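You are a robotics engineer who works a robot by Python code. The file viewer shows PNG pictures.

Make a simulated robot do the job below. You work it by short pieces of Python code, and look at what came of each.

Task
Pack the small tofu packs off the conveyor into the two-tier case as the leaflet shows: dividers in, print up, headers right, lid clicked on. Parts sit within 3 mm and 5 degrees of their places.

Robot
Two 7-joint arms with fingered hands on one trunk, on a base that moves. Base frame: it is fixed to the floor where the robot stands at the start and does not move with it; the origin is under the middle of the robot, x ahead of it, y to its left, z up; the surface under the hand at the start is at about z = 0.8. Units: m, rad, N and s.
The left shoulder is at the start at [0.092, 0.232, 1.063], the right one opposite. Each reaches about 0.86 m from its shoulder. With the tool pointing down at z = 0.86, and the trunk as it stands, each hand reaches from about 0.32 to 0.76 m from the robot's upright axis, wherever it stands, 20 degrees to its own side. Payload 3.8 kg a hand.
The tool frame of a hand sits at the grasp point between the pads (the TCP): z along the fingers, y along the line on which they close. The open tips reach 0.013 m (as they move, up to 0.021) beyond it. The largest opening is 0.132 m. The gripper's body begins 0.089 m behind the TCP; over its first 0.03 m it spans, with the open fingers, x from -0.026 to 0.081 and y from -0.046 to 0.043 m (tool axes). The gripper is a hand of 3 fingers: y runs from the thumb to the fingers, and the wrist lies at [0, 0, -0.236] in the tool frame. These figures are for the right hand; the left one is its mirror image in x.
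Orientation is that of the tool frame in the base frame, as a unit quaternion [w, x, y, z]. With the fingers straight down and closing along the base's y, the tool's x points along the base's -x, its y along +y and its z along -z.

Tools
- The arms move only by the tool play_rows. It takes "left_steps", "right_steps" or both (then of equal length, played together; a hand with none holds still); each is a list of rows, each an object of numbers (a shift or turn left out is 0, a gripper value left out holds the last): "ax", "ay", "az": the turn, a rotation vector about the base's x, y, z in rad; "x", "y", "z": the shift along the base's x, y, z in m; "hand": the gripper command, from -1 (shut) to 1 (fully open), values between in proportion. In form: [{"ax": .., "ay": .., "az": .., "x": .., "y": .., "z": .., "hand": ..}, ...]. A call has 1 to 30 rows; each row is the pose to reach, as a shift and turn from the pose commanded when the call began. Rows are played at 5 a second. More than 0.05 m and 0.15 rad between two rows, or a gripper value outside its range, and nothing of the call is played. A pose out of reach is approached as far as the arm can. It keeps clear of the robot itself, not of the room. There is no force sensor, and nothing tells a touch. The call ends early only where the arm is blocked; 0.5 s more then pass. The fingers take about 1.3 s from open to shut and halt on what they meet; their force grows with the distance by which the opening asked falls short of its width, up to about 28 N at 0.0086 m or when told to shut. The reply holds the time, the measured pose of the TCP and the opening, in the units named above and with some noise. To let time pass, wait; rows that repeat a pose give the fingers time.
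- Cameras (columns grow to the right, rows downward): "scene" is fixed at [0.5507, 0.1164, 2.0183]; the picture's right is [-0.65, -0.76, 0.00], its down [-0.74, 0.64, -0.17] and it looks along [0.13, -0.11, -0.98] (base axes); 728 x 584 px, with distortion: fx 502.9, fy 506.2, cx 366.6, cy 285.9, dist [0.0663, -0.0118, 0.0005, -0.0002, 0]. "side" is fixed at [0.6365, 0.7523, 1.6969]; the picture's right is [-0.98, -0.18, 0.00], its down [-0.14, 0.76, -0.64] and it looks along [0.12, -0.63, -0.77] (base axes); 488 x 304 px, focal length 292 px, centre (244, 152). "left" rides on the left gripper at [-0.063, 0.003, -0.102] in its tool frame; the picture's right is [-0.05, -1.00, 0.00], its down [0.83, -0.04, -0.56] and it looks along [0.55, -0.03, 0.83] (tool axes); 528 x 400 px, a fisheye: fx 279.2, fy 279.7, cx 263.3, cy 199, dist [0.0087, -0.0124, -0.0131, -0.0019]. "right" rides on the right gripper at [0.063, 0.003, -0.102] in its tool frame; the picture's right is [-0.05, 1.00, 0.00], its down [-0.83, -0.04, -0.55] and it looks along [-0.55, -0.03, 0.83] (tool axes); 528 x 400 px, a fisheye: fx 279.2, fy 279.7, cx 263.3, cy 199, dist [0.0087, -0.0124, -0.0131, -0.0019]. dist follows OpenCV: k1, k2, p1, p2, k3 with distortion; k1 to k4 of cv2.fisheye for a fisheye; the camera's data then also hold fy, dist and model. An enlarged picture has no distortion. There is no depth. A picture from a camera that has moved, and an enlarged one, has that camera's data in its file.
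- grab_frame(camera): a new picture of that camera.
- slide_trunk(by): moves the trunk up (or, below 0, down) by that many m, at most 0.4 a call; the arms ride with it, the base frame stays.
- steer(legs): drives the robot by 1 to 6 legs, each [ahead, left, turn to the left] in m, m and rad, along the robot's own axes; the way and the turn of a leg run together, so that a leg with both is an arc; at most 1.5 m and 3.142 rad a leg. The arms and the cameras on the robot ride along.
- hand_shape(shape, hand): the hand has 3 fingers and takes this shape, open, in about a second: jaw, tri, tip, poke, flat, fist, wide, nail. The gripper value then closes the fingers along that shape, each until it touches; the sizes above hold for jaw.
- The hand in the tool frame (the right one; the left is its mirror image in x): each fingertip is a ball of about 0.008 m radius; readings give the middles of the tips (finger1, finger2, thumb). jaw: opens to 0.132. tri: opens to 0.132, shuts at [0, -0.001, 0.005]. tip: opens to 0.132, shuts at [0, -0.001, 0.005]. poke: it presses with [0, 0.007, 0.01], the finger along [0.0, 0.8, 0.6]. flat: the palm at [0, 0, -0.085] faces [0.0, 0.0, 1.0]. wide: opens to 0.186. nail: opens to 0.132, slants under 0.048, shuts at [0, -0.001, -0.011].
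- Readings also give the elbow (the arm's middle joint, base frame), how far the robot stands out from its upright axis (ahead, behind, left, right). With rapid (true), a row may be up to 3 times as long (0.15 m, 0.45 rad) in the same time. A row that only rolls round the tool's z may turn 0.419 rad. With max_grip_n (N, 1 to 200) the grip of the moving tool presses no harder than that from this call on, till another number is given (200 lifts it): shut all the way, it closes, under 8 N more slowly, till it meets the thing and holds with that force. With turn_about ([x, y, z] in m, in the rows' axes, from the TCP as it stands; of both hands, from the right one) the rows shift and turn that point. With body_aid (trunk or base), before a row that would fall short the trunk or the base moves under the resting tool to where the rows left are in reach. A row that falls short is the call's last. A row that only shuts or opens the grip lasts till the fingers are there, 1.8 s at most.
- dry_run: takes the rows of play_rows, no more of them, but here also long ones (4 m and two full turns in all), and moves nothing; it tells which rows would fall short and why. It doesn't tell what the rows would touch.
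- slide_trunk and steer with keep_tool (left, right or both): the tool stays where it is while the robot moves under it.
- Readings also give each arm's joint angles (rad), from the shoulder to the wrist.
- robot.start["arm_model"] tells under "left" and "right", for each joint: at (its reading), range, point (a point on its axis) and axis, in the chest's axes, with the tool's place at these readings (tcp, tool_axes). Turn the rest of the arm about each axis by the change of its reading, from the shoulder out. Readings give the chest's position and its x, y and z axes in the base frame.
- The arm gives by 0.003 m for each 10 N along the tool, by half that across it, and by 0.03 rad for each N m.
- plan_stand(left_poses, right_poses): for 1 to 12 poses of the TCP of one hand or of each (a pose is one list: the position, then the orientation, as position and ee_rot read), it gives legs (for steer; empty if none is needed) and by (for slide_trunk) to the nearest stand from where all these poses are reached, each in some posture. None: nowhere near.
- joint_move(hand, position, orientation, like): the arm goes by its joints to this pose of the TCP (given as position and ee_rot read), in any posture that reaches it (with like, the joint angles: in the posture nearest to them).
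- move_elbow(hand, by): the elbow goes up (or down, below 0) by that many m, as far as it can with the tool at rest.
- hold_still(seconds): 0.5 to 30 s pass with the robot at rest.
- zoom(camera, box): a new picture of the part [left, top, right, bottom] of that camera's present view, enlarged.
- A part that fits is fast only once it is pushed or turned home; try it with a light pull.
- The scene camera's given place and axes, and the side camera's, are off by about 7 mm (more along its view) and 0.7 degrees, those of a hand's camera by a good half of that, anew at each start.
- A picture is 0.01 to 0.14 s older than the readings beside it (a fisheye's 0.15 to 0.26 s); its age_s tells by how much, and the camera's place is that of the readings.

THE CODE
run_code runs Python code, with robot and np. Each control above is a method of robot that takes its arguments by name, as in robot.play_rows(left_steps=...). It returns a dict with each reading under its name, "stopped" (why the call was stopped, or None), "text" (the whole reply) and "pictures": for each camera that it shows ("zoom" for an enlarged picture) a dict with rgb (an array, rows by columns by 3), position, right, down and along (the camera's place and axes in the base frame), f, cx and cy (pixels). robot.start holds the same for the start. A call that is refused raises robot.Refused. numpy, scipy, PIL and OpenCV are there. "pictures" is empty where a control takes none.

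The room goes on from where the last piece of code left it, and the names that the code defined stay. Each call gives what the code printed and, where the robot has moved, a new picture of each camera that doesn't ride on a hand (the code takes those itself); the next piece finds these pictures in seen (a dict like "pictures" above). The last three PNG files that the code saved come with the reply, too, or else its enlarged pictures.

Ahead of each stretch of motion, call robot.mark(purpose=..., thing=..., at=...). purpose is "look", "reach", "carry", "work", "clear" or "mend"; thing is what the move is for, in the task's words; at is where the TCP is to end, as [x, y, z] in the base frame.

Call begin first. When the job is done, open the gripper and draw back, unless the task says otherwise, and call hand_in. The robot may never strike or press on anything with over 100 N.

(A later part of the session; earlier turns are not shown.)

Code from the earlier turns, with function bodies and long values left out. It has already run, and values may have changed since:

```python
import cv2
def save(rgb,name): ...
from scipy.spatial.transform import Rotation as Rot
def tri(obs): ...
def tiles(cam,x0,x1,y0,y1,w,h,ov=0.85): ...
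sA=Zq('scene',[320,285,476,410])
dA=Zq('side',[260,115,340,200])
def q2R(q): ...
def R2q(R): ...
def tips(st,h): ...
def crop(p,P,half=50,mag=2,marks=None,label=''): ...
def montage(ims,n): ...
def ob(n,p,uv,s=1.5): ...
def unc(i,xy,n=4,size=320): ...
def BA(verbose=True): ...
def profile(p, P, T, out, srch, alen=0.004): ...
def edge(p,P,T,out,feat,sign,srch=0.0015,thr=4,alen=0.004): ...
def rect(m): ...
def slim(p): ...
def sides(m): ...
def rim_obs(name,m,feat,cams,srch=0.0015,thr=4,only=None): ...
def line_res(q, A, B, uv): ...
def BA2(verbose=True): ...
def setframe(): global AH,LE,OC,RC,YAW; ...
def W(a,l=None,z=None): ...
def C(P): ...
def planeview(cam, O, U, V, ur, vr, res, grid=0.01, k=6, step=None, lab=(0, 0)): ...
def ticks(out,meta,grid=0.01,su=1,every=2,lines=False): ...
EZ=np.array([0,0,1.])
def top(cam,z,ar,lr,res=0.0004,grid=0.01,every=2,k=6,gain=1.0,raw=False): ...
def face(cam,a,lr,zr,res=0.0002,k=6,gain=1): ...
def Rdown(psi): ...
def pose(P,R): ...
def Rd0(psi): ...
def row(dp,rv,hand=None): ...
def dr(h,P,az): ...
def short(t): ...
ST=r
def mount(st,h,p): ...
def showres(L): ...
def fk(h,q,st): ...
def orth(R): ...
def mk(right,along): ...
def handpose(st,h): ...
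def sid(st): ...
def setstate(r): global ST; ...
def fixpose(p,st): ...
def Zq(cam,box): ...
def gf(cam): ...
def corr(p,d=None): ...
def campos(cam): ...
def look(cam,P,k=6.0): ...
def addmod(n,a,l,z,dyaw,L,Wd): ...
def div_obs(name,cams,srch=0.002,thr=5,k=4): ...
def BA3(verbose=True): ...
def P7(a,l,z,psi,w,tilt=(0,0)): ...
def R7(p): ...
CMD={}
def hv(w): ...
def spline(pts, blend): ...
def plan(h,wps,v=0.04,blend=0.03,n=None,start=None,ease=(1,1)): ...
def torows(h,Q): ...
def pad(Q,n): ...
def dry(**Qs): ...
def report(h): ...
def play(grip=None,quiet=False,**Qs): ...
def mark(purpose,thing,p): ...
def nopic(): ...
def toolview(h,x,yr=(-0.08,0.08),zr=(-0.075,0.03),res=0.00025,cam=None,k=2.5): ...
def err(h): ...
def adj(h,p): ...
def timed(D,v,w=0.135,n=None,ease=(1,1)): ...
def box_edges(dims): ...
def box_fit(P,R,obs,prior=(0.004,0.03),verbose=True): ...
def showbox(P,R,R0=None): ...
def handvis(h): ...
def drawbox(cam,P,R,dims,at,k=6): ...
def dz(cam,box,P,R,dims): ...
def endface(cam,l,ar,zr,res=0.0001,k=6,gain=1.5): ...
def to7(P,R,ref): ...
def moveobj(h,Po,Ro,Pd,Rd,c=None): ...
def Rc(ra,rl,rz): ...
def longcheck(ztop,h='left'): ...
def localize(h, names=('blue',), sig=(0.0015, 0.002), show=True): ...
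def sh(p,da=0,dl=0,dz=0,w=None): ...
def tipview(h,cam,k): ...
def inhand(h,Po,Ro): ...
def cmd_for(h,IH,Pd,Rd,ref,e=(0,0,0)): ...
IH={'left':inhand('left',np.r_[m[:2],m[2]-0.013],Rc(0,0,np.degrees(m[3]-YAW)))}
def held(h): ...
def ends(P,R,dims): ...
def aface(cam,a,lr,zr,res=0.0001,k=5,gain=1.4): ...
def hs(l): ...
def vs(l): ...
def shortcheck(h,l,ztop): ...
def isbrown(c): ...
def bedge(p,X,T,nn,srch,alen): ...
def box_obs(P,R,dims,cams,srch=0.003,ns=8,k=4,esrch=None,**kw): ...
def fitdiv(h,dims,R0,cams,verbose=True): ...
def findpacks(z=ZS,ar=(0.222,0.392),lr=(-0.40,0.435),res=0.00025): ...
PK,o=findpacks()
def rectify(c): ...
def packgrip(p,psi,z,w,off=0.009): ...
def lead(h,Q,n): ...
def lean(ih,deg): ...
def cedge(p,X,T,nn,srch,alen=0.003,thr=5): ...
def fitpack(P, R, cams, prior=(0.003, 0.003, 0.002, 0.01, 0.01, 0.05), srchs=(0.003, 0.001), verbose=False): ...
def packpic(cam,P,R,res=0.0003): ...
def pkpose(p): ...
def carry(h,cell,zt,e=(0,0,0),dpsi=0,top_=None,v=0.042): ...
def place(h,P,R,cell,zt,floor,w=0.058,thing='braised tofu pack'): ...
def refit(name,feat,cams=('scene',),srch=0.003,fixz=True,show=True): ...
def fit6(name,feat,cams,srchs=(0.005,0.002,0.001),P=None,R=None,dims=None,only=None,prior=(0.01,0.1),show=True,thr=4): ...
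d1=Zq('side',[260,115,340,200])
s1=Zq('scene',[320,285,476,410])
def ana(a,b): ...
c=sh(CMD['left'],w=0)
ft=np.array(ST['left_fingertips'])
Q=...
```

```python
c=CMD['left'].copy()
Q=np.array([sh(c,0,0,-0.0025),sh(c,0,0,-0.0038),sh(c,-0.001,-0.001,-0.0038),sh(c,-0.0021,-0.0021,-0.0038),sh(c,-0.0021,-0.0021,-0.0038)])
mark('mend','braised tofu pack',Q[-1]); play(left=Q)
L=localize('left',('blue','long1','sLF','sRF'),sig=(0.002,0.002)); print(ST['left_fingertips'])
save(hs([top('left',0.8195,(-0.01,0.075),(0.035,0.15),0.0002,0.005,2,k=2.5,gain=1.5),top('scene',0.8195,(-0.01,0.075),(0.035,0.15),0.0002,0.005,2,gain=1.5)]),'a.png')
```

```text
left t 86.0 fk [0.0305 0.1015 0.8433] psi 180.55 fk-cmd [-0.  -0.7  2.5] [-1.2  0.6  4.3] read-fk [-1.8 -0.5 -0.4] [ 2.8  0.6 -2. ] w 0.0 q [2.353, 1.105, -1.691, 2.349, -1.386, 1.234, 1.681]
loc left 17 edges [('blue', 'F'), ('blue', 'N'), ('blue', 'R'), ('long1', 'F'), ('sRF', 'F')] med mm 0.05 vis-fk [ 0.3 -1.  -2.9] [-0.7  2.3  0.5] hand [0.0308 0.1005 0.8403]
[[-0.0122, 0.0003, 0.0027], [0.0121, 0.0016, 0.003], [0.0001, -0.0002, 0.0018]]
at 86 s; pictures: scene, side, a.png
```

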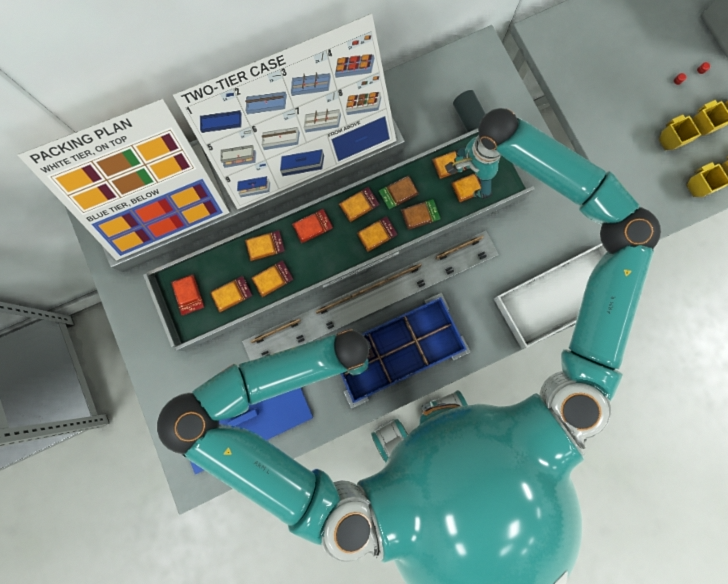

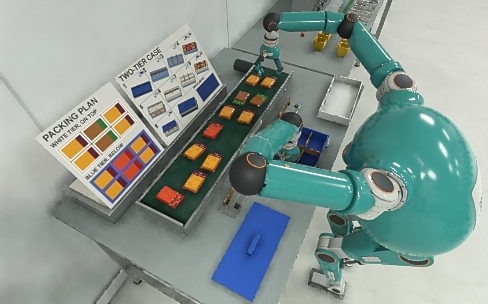

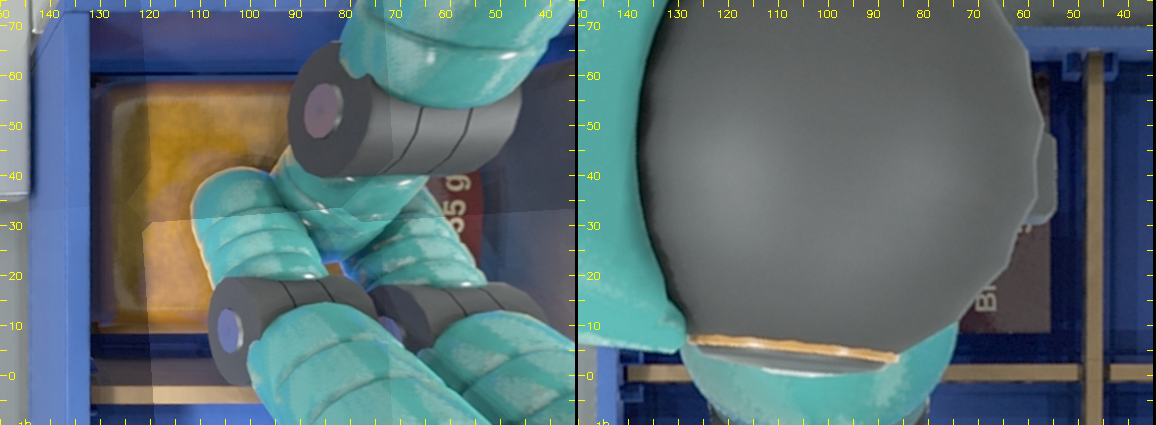

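```python
c=CMD['left'].copy()
Q=np.array([sh(c,0,0,-0.002),sh(c,0,0,-0.003),sh(c,-0.001,-0.001,-0.003),sh(c,-0.0021,-0.0021,-0.003),sh(c,-0.0021,-0.0021,-0.003)])
mark('mend','braised tofu pack',Q[-1]); play(left=Q)
L=localize('left',('blue','long1','sLF','sRF'),sig=(0.002,0.002)); print(ST['left_fingertips'])
save(hs([top('left',0.8195,(-0.01,0.075),(0.035,0.15),0.0002,0.005,2,k=2.5,gain=1.5),top('scene',0.8195,(-0.01,0.075),(0.035,0.15),0.0002,0.005,2,gain=1.5)]),'a.png')
```

```text
left t 87.4 fk [0.0284 0.0996 0.8395] psi 180.55 fk-cmd [-0.  -0.6  1.7] [-0.9  1.2  2.8] read-fk [ 0.5  0.9 -0.6] [ 2.5 -0.  -0.5] w 0.0 q [2.346, 1.094, -1.693, 2.353, -1.398, 1.229, 1.695]
loc left 16 edges [('blue', 'F'), ('blue', 'N'), ('blue', 'R'), ('long1', 'F'), ('sRF', 'F')] med mm 0.04 vis-fk [-0.9  0.8 -2.7] [-1.2  1.6  1.2] hand [0.0275 0.1004 0.8368]
[[-0.0122, 0.0003, 0.0027], [0.0121, 0.0016, 0.003], [0.0001, -0.0002, 0.0018]]
at 87 s; pictures: scene, side, a.png
```

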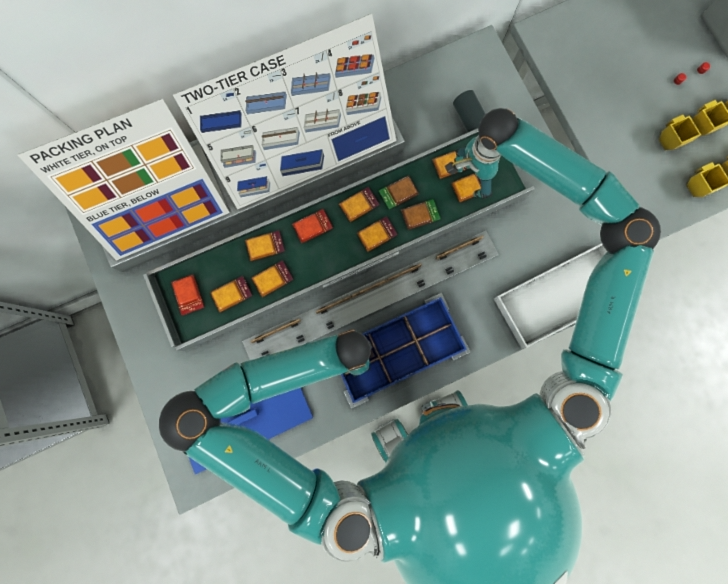

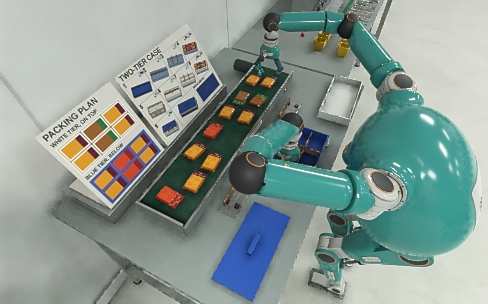

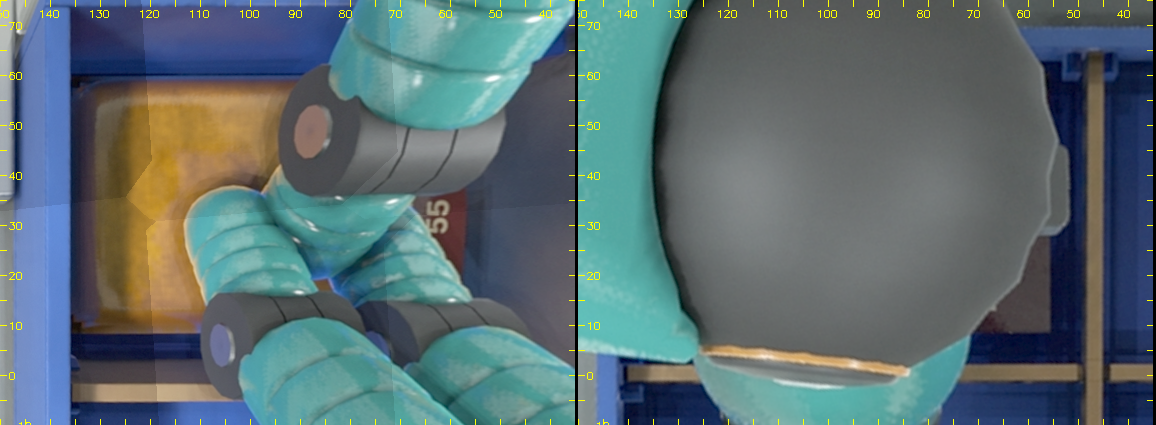

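```python
c=CMD['left'].copy()
Q=np.array([sh(c,0,0,-0.0025),sh(c,0,0,-0.004),sh(c,-0.001,-0.001,-0.004),sh(c,-0.0021,-0.0021,-0.004),sh(c,-0.0021,-0.0021,-0.004)])
mark('mend','braised tofu pack',Q[-1]); play(left=Q)
L=localize('left',('blue','long1','sLF','sRF'),sig=(0.002,0.002)); print(ST['left_fingertips'])
save(hs([top('left',0.8195,(-0.01,0.075),(0.035,0.15),0.0002,0.005,2,k=2.5,gain=1.5),top('scene',0.8195,(-0.01,0.075),(0.035,0.15),0.0002,0.005,2,gain=1.5)]),'a.png')
refit('blue','blue',('scene',))
```

```text
left t 88.5 fk [0.0273 0.098  0.8373] psi 180.55 fk-cmd [ 1.  -0.1  3.5] [-0.1 -1.2  5. ] read-fk [-0.2  0.8  0.2] [-0.2 -3.7 -1. ] w 0.0 q [2.347, 1.08, -1.709, 2.353, -1.41, 1.215, 1.709]
loc left 16 edges [('blue', 'F'), ('blue', 'N'), ('blue', 'R'), ('long1', 'F'), ('sRF', 'F')] med mm 0.04 vis-fk [ 0.2  1.1 -1.5] [-1.4  0.2  0.4] hand [0.0275 0.0991 0.8357]
[[-0.0118, -0.0019, 0.0034], [0.0121, 0.0006, 0.0029], [0.0001, -0.0002, 0.0018]]
blue 18 [('scene', 'F'), ('scene', 'L'), ('scene', 'N'), ('scene', 'R')] [-0.     -0.0001  0.843 ] yaw -0.01 med 0.05
at 89 s; pictures: scene, side, a.png
```

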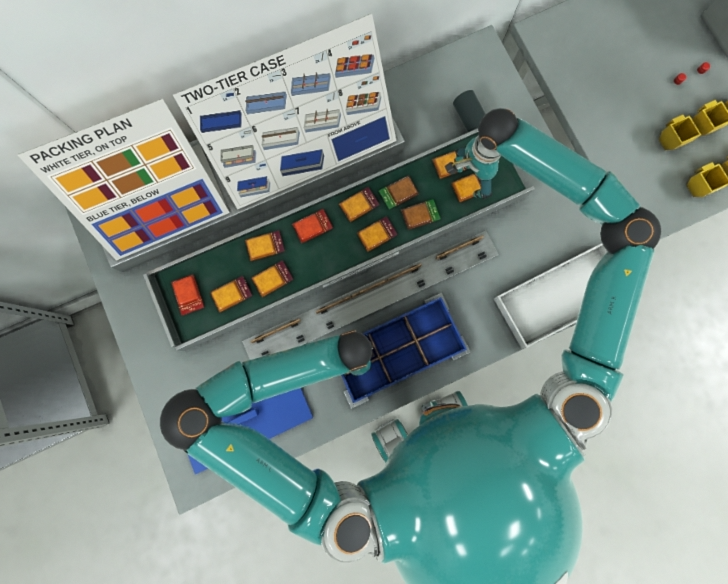

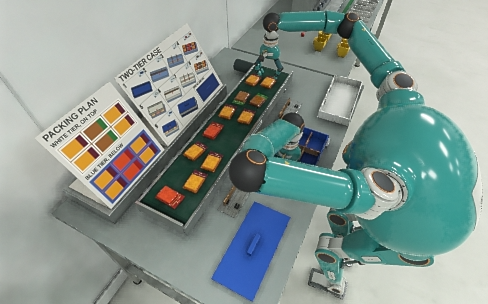

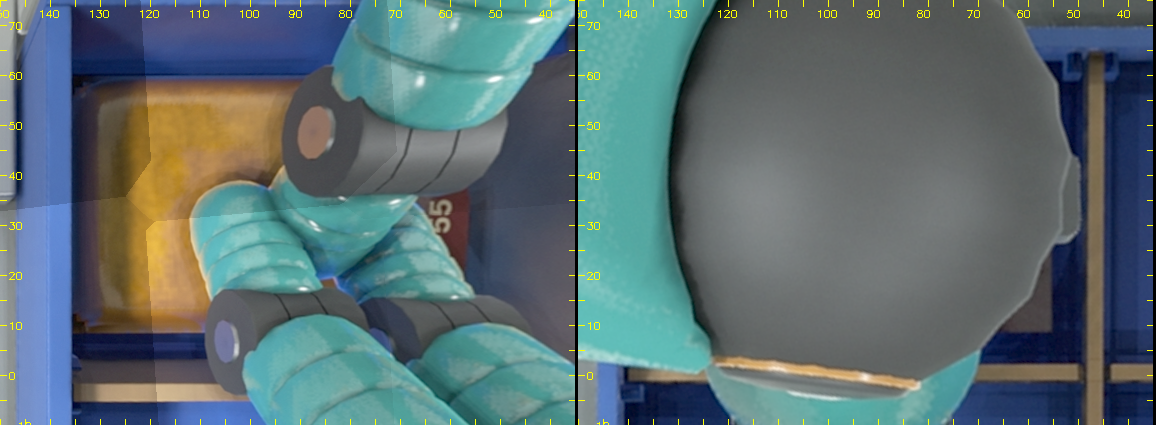

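```python
c=CMD['left'].copy()
Q=np.array([sh(c,-0.0014,-0.0009),sh(c,-0.0028,-0.0018),sh(c,-0.0028,-0.0018)])
mark('mend','braised tofu pack',Q[-1]); play(left=Q)
L=localize('left',('blue','long1','sLF','sRF'),sig=(0.002,0.002)); print(ST['left_fingertips'])
save(hs([top('left',0.8195,(-0.01,0.075),(0.035,0.15),0.0002,0.005,2,k=2.5,gain=1.5),top('scene',0.8195,(-0.01,0.075),(0.035,0.15),0.0002,0.005,2,gain=1.5)]),'a.png')
```

```text
left t 89.4 fk [0.0248 0.0957 0.838 ] psi 180.55 fk-cmd [ 1.3 -0.6  4.2] [-2.8 -3.5  3.1] read-fk [-0.5 -0.2 -0.6] [-0.4 -1.8  0.8] w 0.0 q [2.349, 1.075, -1.705, 2.36, -1.412, 1.213, 1.721]
loc left 17 edges [('blue', 'F'), ('blue', 'N'), ('blue', 'R'), ('long1', 'F'), ('sRF', 'F')] med mm 0.02 vis-fk [ 0.4  1.  -2.3] [-0.2  1.7  1.2] hand [0.0252 0.0967 0.8357]
[[-0.0118, -0.0019, 0.0034], [0.0121, 0.0006, 0.0029], [0.0001, -0.0002, 0.0018]]
at 89 s; pictures: scene, side, a.png
```

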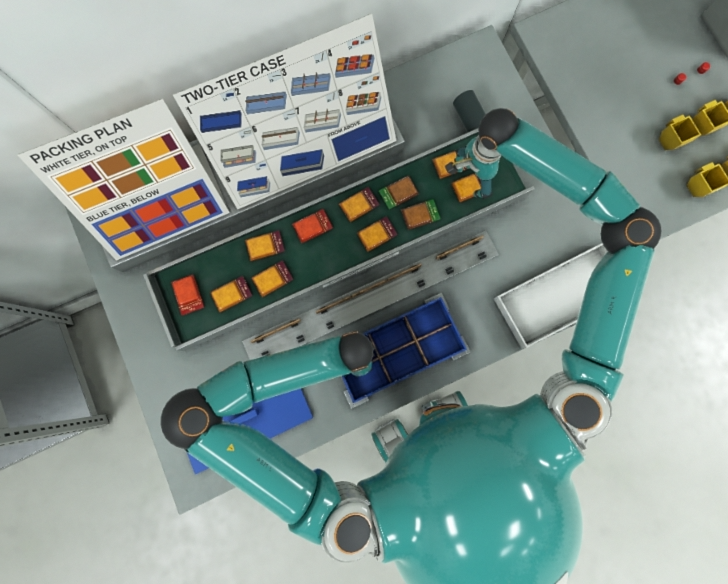

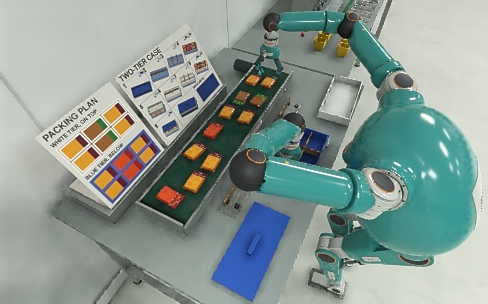

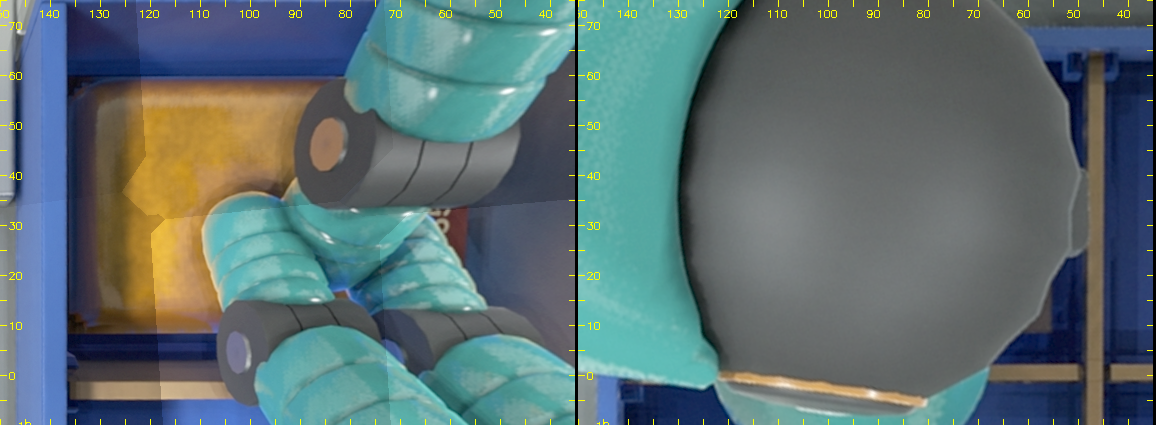

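```python
c=CMD['left'].copy(); cc=C(c[:3])
hi=P7(0.070,0.104,0.874,np.pi,0.060)
Q=np.array([sh(c,dz=0.012),sh(c,0.006,0.002,0.032),sh(hi,-0.018,w=0.03),hi,hi,hi])
mark('mend','braised tofu pack',sh(hi,dz=-0.035)); play(left=Q,quiet=True); print(ST['left_fingertips'])
ft=np.array(ST['left_fingertips']); assert np.abs(np.abs(ft[:,1])-0.038).max()<0.006
Q=np.array([sh(hi,dz=-0.012),sh(hi,dz=-0.025),sh(hi,dz=-0.032),sh(hi,dz=-0.036),sh(hi,-0.0012,-0.001,-0.036),sh(hi,-0.0026,-0.002,-0.036),sh(hi,-0.0026,-0.002,-0.036)])
play(left=Q)
L=localize('left',('blue','long1','sLF','sRF'),sig=(0.002,0.002)); print(ST['left_fingertips'])
save(hs([top('left',0.8195,(-0.01,0.075),(0.035,0.15),0.0002,0.005,2,k=2.5,gain=1.5),top('scene',0.8195,(-0.01,0.075),(0.035,0.15),0.0002,0.005,2,gain=1.5)]),'a.png')
```

```text
[[-0.0122, 0.0372, 0.005], [0.0117, 0.0367, 0.0048], [0.0002, -0.0387, 0.0042]]
left t 92.7 fk [0.068  0.101  0.8405] psi 180.00 fk-cmd [ 0.6 -1.   2.5] [0.2 5.5 3.2] read-fk [-1.5 -0.2 -0.8] [1.7 0.5 0.3] w 0.06 q [2.321, 1.091, -1.7, 2.217, -1.375, 1.244, 1.546]
loc left 20 edges [('blue', 'F'), ('blue', 'N'), ('blue', 'R'), ('long1', 'F'), ('long1', 'R'), ('sRF', 'F')] med mm 0.02 vis-fk [-0.9  0.8 -2.6] [ 0.8  1.5 -0.2] hand [0.0672 0.1018 0.8379]
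[[-0.0112, 0.0382, 0.005], [0.0121, 0.0385, 0.0047], [0.0002, -0.0387, 0.0042]]
at 93 s; pictures: scene, side, a.png
```

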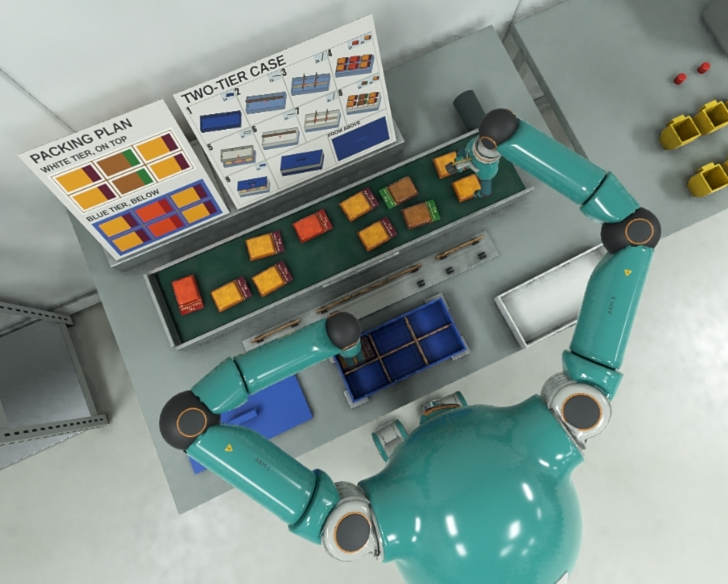

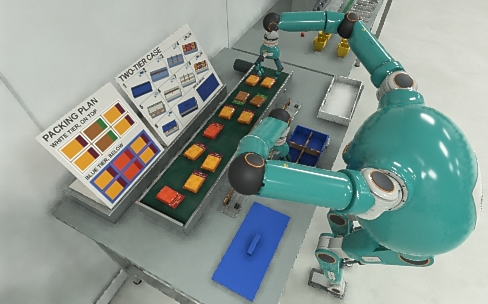

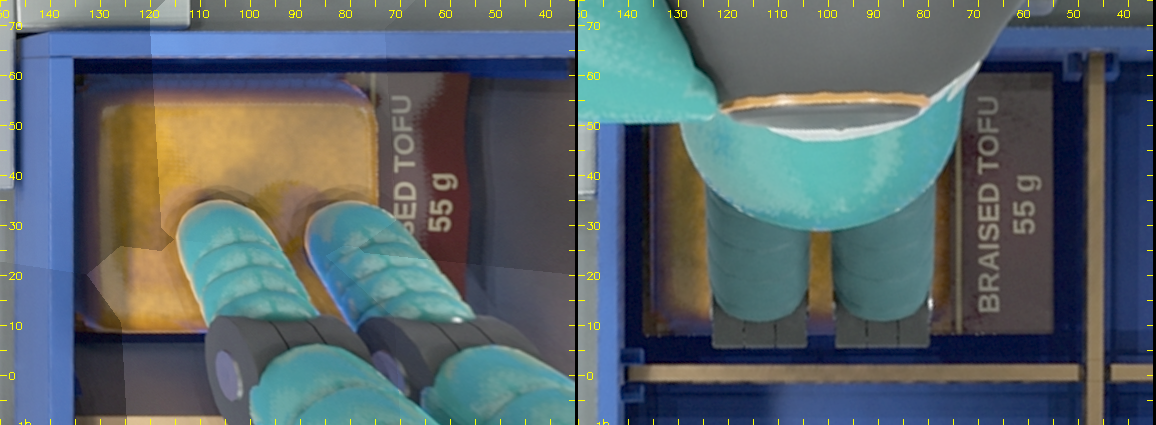

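```python
c=CMD['left'].copy()
Q=np.array([sh(c,0,0,-0.002),sh(c,-0.0014,-0.0004,-0.002),sh(c,-0.0028,-0.0008,-0.002),sh(c,-0.0028,-0.0008,-0.002)])
mark('mend','braised tofu pack',Q[-1]); play(left=Q)
print(ST['left_fingertips'])
save(hs([top('scene',0.8195,(-0.01,0.075),(0.035,0.15),0.0002,0.005,2,gain=1.5)]),'a.png')
```

```text
left t 93.8 fk [0.0666 0.1006 0.8407] psi 180.00 fk-cmd [ 2.  -0.6  4.7] [-0.5  7.   4.3] read-fk [-1.2 -0.2 -0.2] [ 0.9  0.2 -0.8] w 0.0595 q [2.32, 1.091, -1.698, 2.22, -1.374, 1.244, 1.55]
[[-0.013, 0.0367, 0.0048], [0.0118, 0.0363, 0.0054], [0.0002, -0.0387, 0.0042]]
at 94 s; pictures: scene, side, a.png
```

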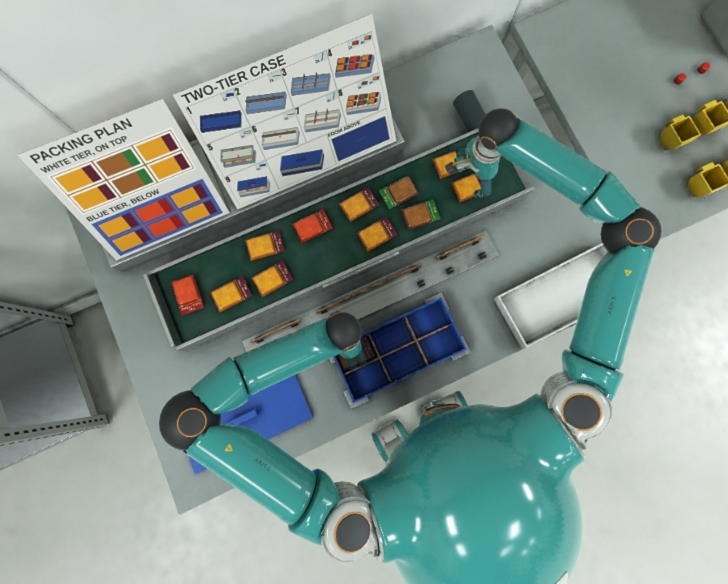

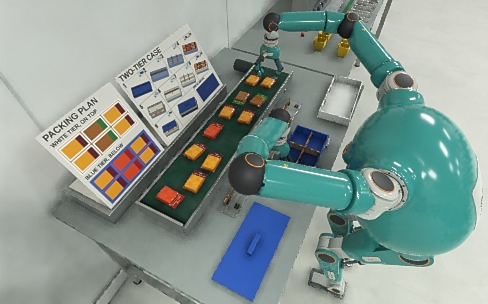

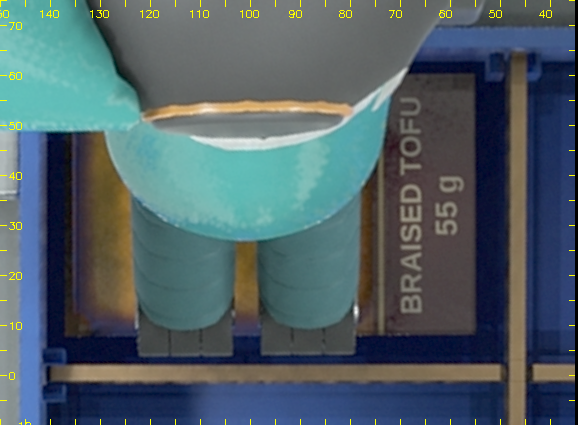

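```python
setframe()
def graspfrom(h,pk,psi,w):
    # grasp pose from the hand camera's view of the pack, as a move from the present command
    P,R=fitpack(*pkpose(pk),[h],srchs=(0.004,0.0012)); Ph,Rh=handvis(h); yaw=Rot.from_matrix(RC.T@R).as_rotvec()[2]
    T=P+R[:,1]*0.0085+EZ*0.0082; g=CMD[h].copy(); g[:3]+=T-Ph; g[6]=w
    now=np.arctan2(Rh[1,1],Rh[0,1]); g[3]+=(YAW+psi+yaw-now+np.pi)%(2*np.pi)-np.pi
    print('grasp move',np.round((g-CMD[h])[:3]@RC*1000,1),round(np.degrees(g[3]-CMD[h][3]),2)); return g,(P,R)
PK0=[dict(p) for p in PK]
for p in PK: p['a']+=0.0006
gR,pr=graspfrom('right',PK[11],0,0.055)
c=CMD['left'].copy(); hovL=packgrip(PK[2],np.pi,0.915,0.058)
QL=plan('left',[sh(c,0.003,0,0.008),sh(c,0.003,0,0.085),sh(hovL,dz=0.012),hovL],v=0.04,blend=[0.003,0.035,0.02],ease=(1,2))
QR=lead('right',plan('right',[gR],v=0.016,ease=(1,2)),len(QL)); QR=np.vstack([QR,QR[-1:]])
print(len(QL),dry(left=QL,right=QR))
mark('reach','braised tofu pack',gR); play(left=QL,right=QR)
P,R=fitpack(*pr,['right']); print(inhand('right',P,R)[0])
save(hs([gf('right')['rgb'],top('scene',0.8195,(-0.01,0.075),(0.035,0.15),0.0002,0.005,2,gain=1.5)]),'a.png')
```

```text
pack 20 edges med 0.02 centre [ 0.275  -0.3242  0.8718] rot about a,l,z (deg) [-0.11 -0.02 -2.42]
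grasp move [ -3.1  -1.4 -37. ] -0.31
10 ok
left t 96.3 fk [0.2688 0.2079 0.9158] psi 185.91 fk-cmd [ 0.6 -1.   0.8] [ 0.4 -1.1  1.7] read-fk [-1.1  0.7 -0.8] [ 1.2  0.  -1.5] w 0.0592 q [2.33, 1.11, -1.691, 1.412, -1.208, 1.494, 0.846]
right t 96.3 fk [ 0.2748 -0.3168  0.8784] psi -2.51 fk-cmd [-0.4 -0.2  0.4] [2.5 0.9 1.2] read-fk [ 0.5 -1.4  0.8] [ 1.9 -1.7 -2.6] w 0.0538 q [2.152, 1.3, -1.6, 1.388, 1.84, -1.491, 0.579]
pack 20 edges med 0.03 centre [ 0.2741 -0.3234  0.8711] rot about a,l,z (deg) [-0.15 -0.03 -2.23]
[-0.0067 -0.0004  0.0073]
at 96 s; pictures: scene, side, a.png
```

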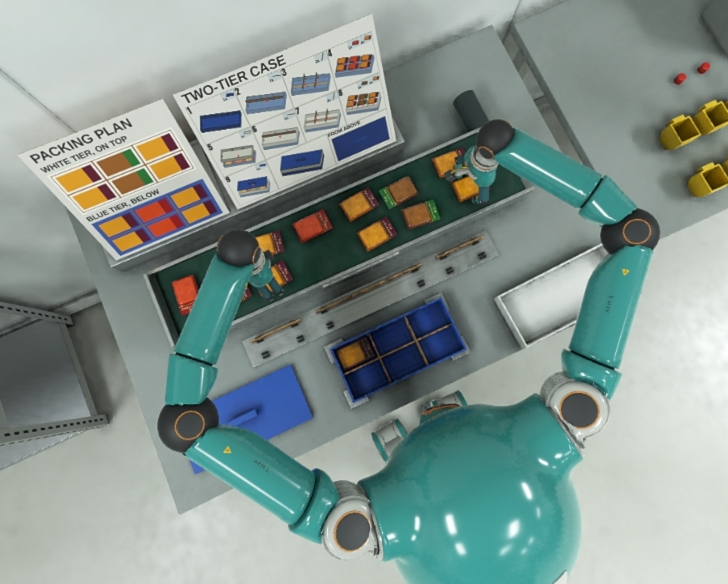

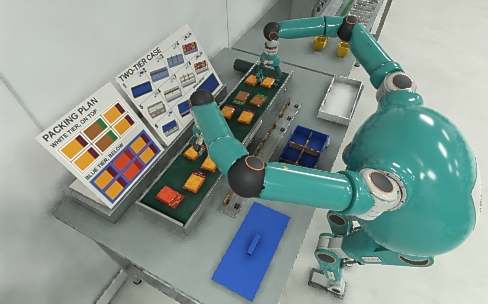

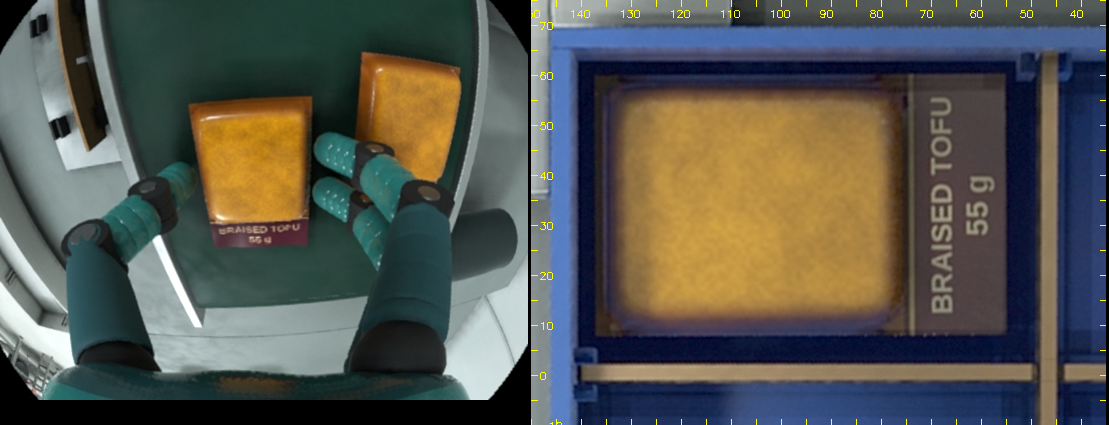

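```python
CA,CL=0.0326,0.0953
def grasp(h,pr,thing):
    c=sh(CMD[h],w=0); mark('reach',thing,c); play(**{h:[c]},grip=7,quiet=True)
    P,R=fitpack(*pr,[h],srchs=(0.002,0.0008)); IH[h]=inhand(h,P,R); print('width',ST[h+'_gripper_width'],'in hand',IH[h][0])
    assert 0.042<ST[h+'_gripper_width']<0.051
def dwell(Q,n=2): return np.vstack([Q]+[Q[-1:]]*n)
TIER=('blue',); FLOOR=0.8095
def hover(h,names=None):
    L=localize(h,names or TIER,sig=(0.002,0.002))
    P,R=held(h); P,R=fitpack(P,R,[h],prior=(0.001,0.001,0.001,0.006,0.006,0.01),srchs=(0.0008,0.0006)); ih=inhand(h,P,R); print('slip',np.round((ih[0]-IH[h][0])*1000,1)); IH[h]=ih
    return P,R
grasp('right',(P,R),'braised tofu pack')
Q=dwell(carry('right',(CA,-CL),0.863)); print(len(Q),dry(right=Q))
mark('carry','braised tofu pack',Q[-1]); play(right=Q)
P,R=hover('right')
save(hs([gf('right')['rgb'],packpic('right',P,R),packpic('scene',P,R)]),'a.png')
```

```text
pack 20 edges med 0.03 centre [ 0.2741 -0.3236  0.8714] rot about a,l,z (deg) [-0.18 -0.08 -2.23]
width 0.0453 in hand [-0.0064 -0.0008  0.0072]
14 ok
right t 100.3 fk [ 0.0339 -0.0911  0.8647] psi -0.32 fk-cmd [ 0.5 -2.2  1.7] [ 3.3 -1.4  2.8] read-fk [-0.8  0.7 -0.1] [-1.8 -1.   2. ] w 0.0449 q [2.297, 1.098, -1.548, 2.323, 1.798, -1.326, 1.686]
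loc right 6 edges [('blue', 'F'), ('blue', 'N'), ('blue', 'R')] med mm 0.02 vis-fk [ 0.2  1.4 -0.6] [ 0.3 -0.   0.4] hand [ 0.0342 -0.0897  0.8641]
pack 19 edges med 0.05 centre [ 0.0336 -0.0958  0.8568] rot about a,l,z (deg) [ 0.11 -0.08  0.13]
slip [0.2 0.3 0. ]
at 100 s; pictures: scene, side, a.png
```

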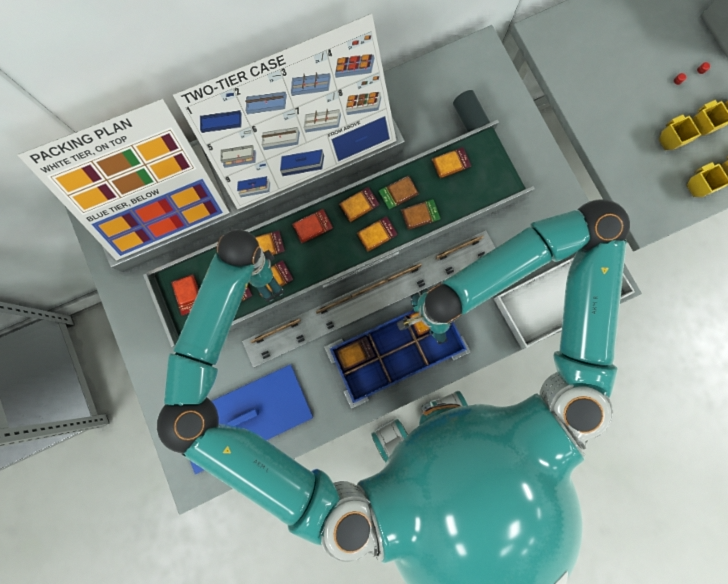

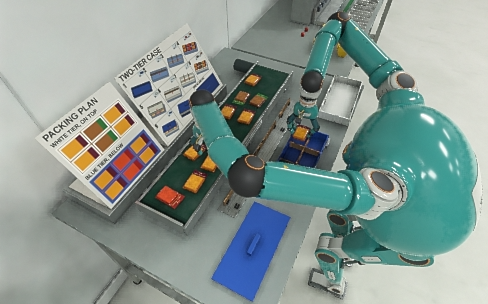

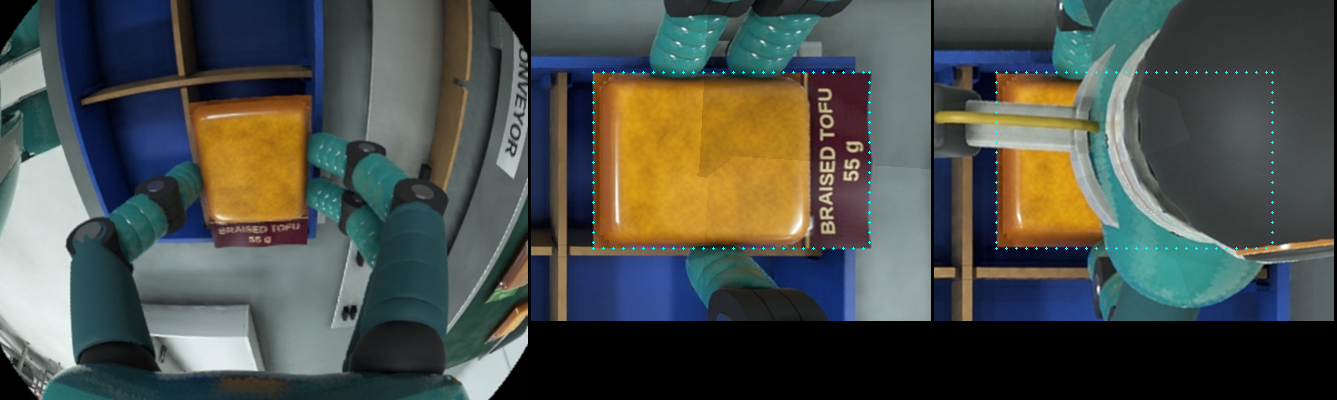

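```python
def place(h,P,R,cell,zt,w=0.058,thing='braised tofu pack'):
    Ph,_=handvis(h); yaw=Rot.from_matrix(RC.T@R).as_rotvec()[2]
    t=moveobj(h,P,RC@Rot.from_rotvec([0,0,yaw]).as_matrix(),W(cell[0],cell[1],P[2]+zt-Ph[2]),RC); c=CMD[h]
    mark('carry',thing,t); play(**{h:np.array([c+(t-c)*0.85,t,sh(t,w=w)])})
def landed(h,cell):
    L=localize(h,TIER,sig=(0.002,0.002))
    return top(h,FLOOR+0.010,(cell[0]-0.042,cell[0]+0.042),(cell[1]-0.056,cell[1]+0.056),0.0002,0.005,2,k=2.5,gain=1.5)
place('right',P,R,(CA,-CL),0.857)
save(hs([landed('right',(CA,-CL)),top('scene',FLOOR+0.01,(CA-0.042,CA+0.042),(-CL-0.056,-CL+0.056),0.0002,0.005,2,gain=1.5)]),'a.png')
```

```text
right t 101.9 fk [ 0.0327 -0.0902  0.8559] psi -0.45 fk-cmd [ 0.2 -1.8 -0. ] [1.4 0.4 6.6] read-fk [-0.9  1.   0.9] [ 0.1 -2.8  0.5] w 0.0588 q [2.281, 1.086, -1.559, 2.327, 1.773, -1.316, 1.698]
loc right 8 edges [('blue', 'F'), ('blue', 'N'), ('blue', 'R')] med mm 0.05 vis-fk [1.1 1.9 0. ] [ 0.8 -0.3 -0.3] hand [ 0.0338 -0.0883  0.8559]
at 102 s; pictures: scene, side, a.png
```

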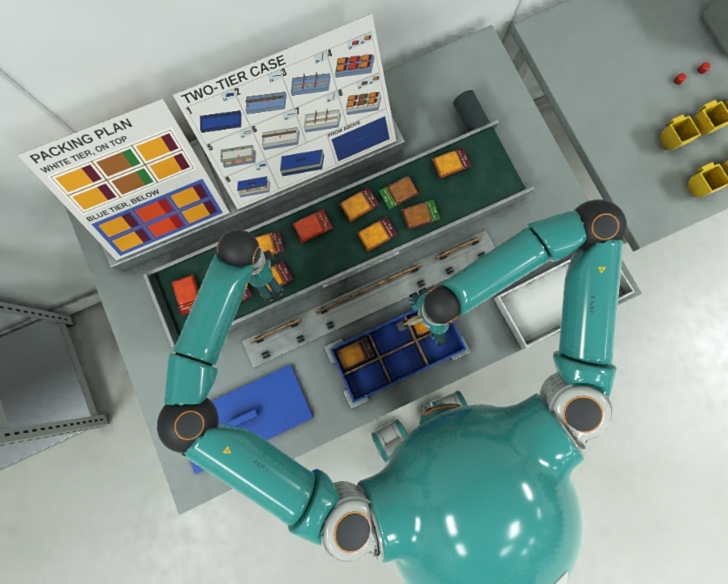

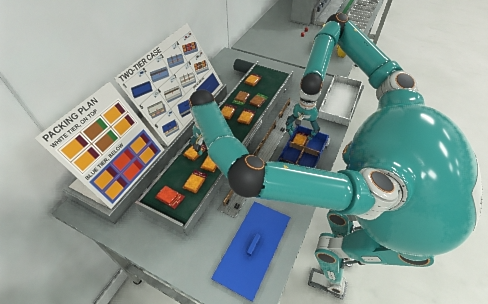

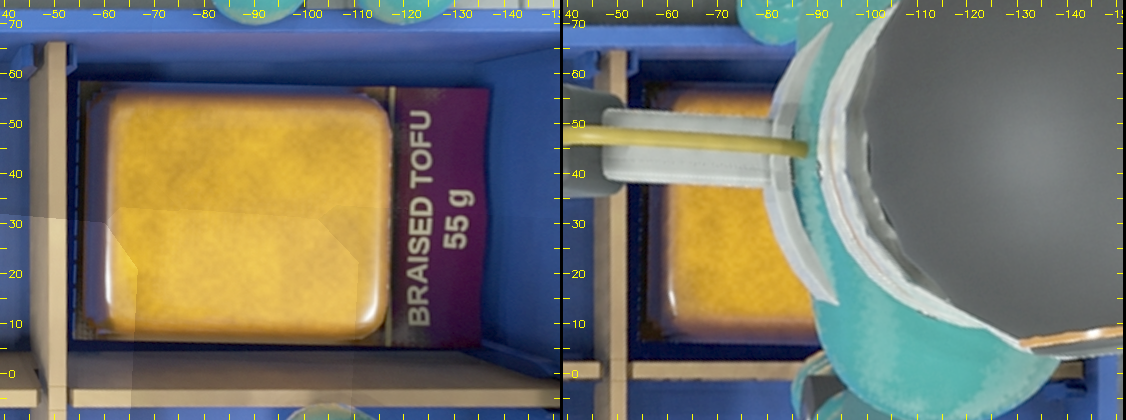

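```python
def swap(hout,hov,hin,pk,psi,w,thing,zup=0.93):
    g,pr=graspfrom(hin,pk,psi,w)
    c=CMD[hout].copy(); up=c.copy(); up[2]=max(zup,c[2]+0.045)
    ov=hov.copy(); ov[2]=max(hov[2]+0.012,up[2]-0.005)
    Qo=plan(hout,[up,ov,hov],v=0.042,blend=[0.025,0.025],ease=(1,1))
    Qi=dwell(lead(hin,plan(hin,[g],v=0.016,ease=(1,2)),len(Qo)-1),1)
    d=dry(**{hout:Qo,hin:Qi}); print(len(Qo),d); assert d=='ok'
    mark('reach',thing,g); play(**{hout:Qo,hin:Qi})
    P,R=fitpack(*pr,[hin]); ih=inhand(hin,P,R)[0]; print('before closing',ih)
    assert abs(ih[1])<0.003 and 0.005<ih[2]<0.0105
    return P,R
def deliver(h,pr,cell,thing,zt,dpsi=0,**kw):
    grasp(h,pr,thing)
    Q=dwell(carry(h,cell,zt,dpsi=dpsi,**kw)); d=dry(**{h:Q}); print(len(Q),d); assert d=='ok'
    mark('carry',thing,Q[-1]); play(**{h:Q})
    return hover(h)
pr=swap('right',packgrip(PK[7],0,0.915,0.058),'left',PK[2],np.pi,0.058,'braised tofu pack')
P,R=deliver('left',pr,(-CA,-CL),'braised tofu pack',0.863)
save(hs([gf('left')['rgb'],packpic('left',P,R),packpic('scene',P,R)]),'a.png')
```

```text
pack 20 edges med 0.02 centre [0.2701 0.1968 0.8716] rot about a,l,z (deg) [-0.04 -0.02  5.65]
grasp move [ -0.4  -0.9 -35.3] -0.21
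9 ok
right t 104.2 fk [ 0.2628 -0.0611  0.9169] psi 5.44 fk-cmd [-1.2 -1.6  1.9] [-2.9  2.   0.7] read-fk [-0.5 -0.7  0.6] [ 0.1 -2.6 -2.4] w 0.0581 q [2.281, 0.787, -1.511, 1.29, 1.866, -1.566, 0.894]
left t 104.2 fk [0.269  0.2062 0.8806] psi 185.70 fk-cmd [ 1.3 -1.8  0.9] [-0.5 -1.5  2.9] read-fk [-0.7  1.5 -0.1] [ 2.2  0.4 -0.7] w 0.0592 q [2.267, 1.103, -1.703, 1.442, -1.241, 1.422, 0.862]
pack 20 edges med 0.03 centre [0.2694 0.1971 0.8724] rot about a,l,z (deg) [-0.09 -0.05  5.67]
before closing [0.0092 0.0006 0.0082]
pack 20 edges med 0.02 centre [0.2709 0.1972 0.8716] rot about a,l,z (deg) [-0.06 -0.04  5.81]
width 0.0455 in hand [ 0.0091 -0.0009  0.009 ]
16 ok
left t 108.6 fk [-0.0342 -0.0858  0.8636] psi 180.06 fk-cmd [-0.7  0.4  0.6] [-0.7  1.2  2.7] read-fk [0.4 0.6 0.4] [ 0.2 -0.7  1.1] w 0.045 q [2.543, 0.478, -1.597, 2.039, -1.222, 1.173, 1.99]
loc left 6 edges [('blue', 'F'), ('blue', 'N'), ('blue', 'R')] med mm 0.01 vis-fk [-0.9  0.1 -0.9] [-0.   0.2 -0. ] hand [-0.0351 -0.0856  0.8627]
pack 20 edges med 0.04 centre [-0.0341 -0.0949  0.854 ] rot about a,l,z (deg) [0.02 0.07 0.15]
slip [ 0.1 -0.1 -0.3]
at 109 s; pictures: scene, side, a.png
```

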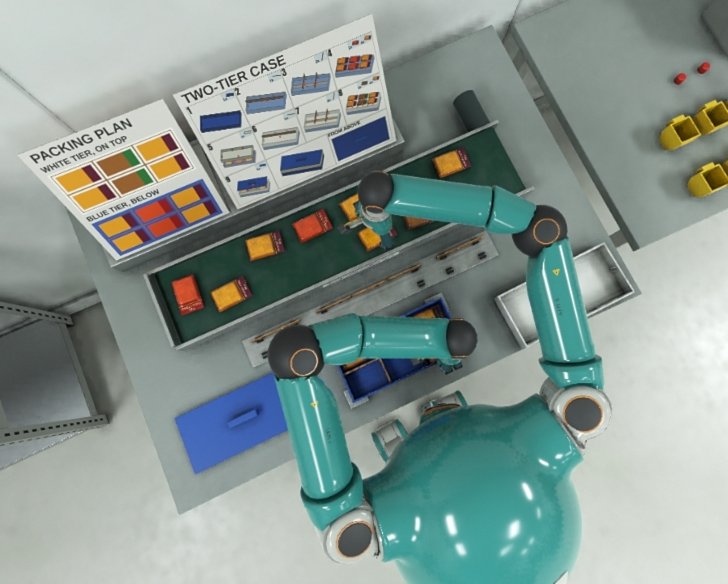

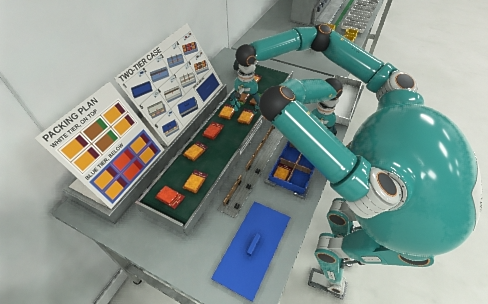

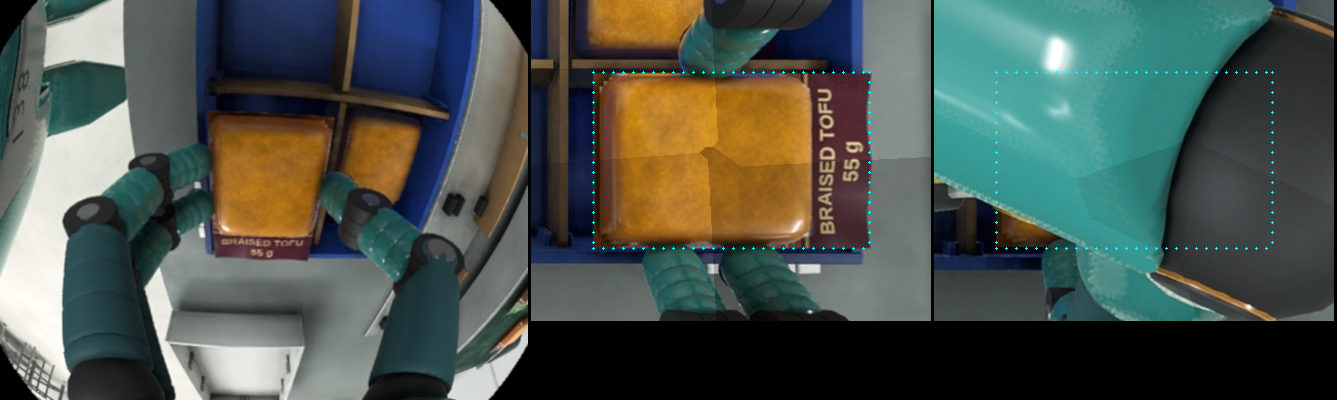

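```python
place('left',P,R,(-CA-0.0006,-CL),0.857)
save(hs([landed('left',(-CA,-CL))]),'a.png')
```

```text
left t 110.1 fk [-0.0328 -0.0869  0.8578] psi 179.91 fk-cmd [-0.2 -0.3  0.5] [-2.6  1.4  4. ] read-fk [-0.2  0.1  0.3] [ 2.2 -0.8  2.3] w 0.0566 q [2.534, 0.471, -1.607, 2.035, -1.236, 1.164, 1.99]
loc left 8 edges [('blue', 'F'), ('blue', 'N'), ('blue', 'R')] med mm 0.03 vis-fk [-0.5  0.9 -1.3] [ 0.2 -0.1  0.2] hand [-0.0333 -0.086   0.8565]
at 110 s; pictures: scene, side, a.png
```

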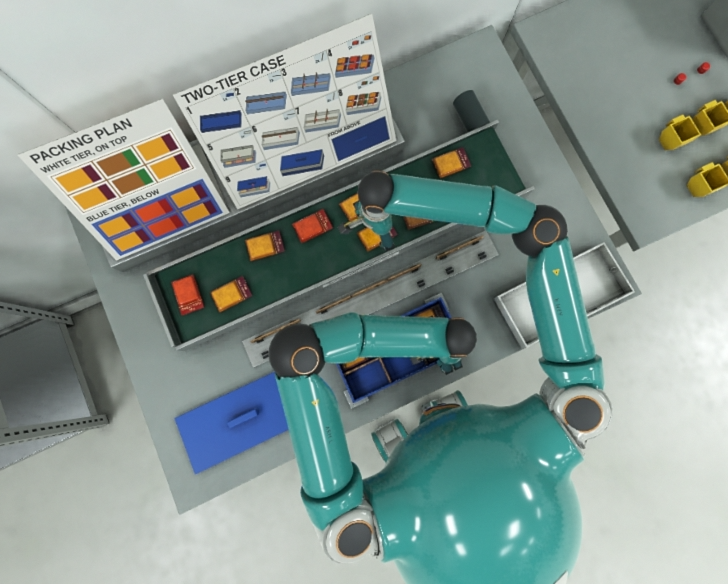

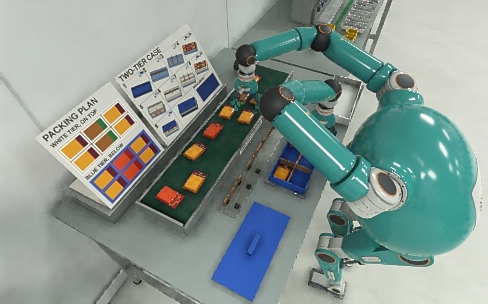

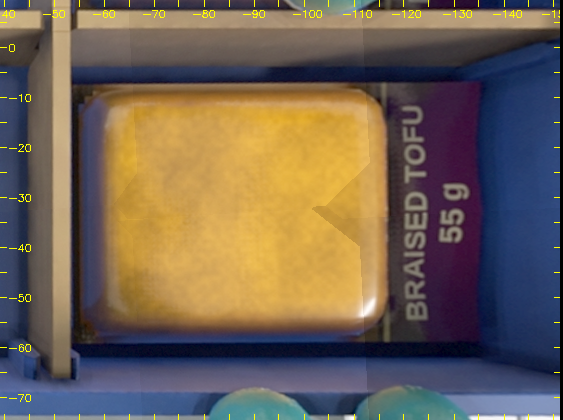

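```python
save(hs([top('scene',0.865,(0.19,0.42),(0.33,0.52),0.0004),top('side',0.865,(0.19,0.42),(0.33,0.52),0.0004)]),'a.png')
PKn,_=findpacks()
for p in PKn: print(p['kind'],'%.4f %.4f %.1f'%(p['a'],p['l'],p['yaw']),p['size'])
```

```text
chilli 0.3157 0.3913 -94.1 (83.6, 53.9)
braised 0.2755 0.3003 3.2 (83.6, 53.3)
braised 0.3492 0.1850 -8.0 (83.6, 53.6)
chilli 0.3466 0.0639 2.1 (83.7, 53.7)
braised 0.3506 -0.3076 -3.3 (83.5, 53.4)
at 110 s; pictures: a.png
```

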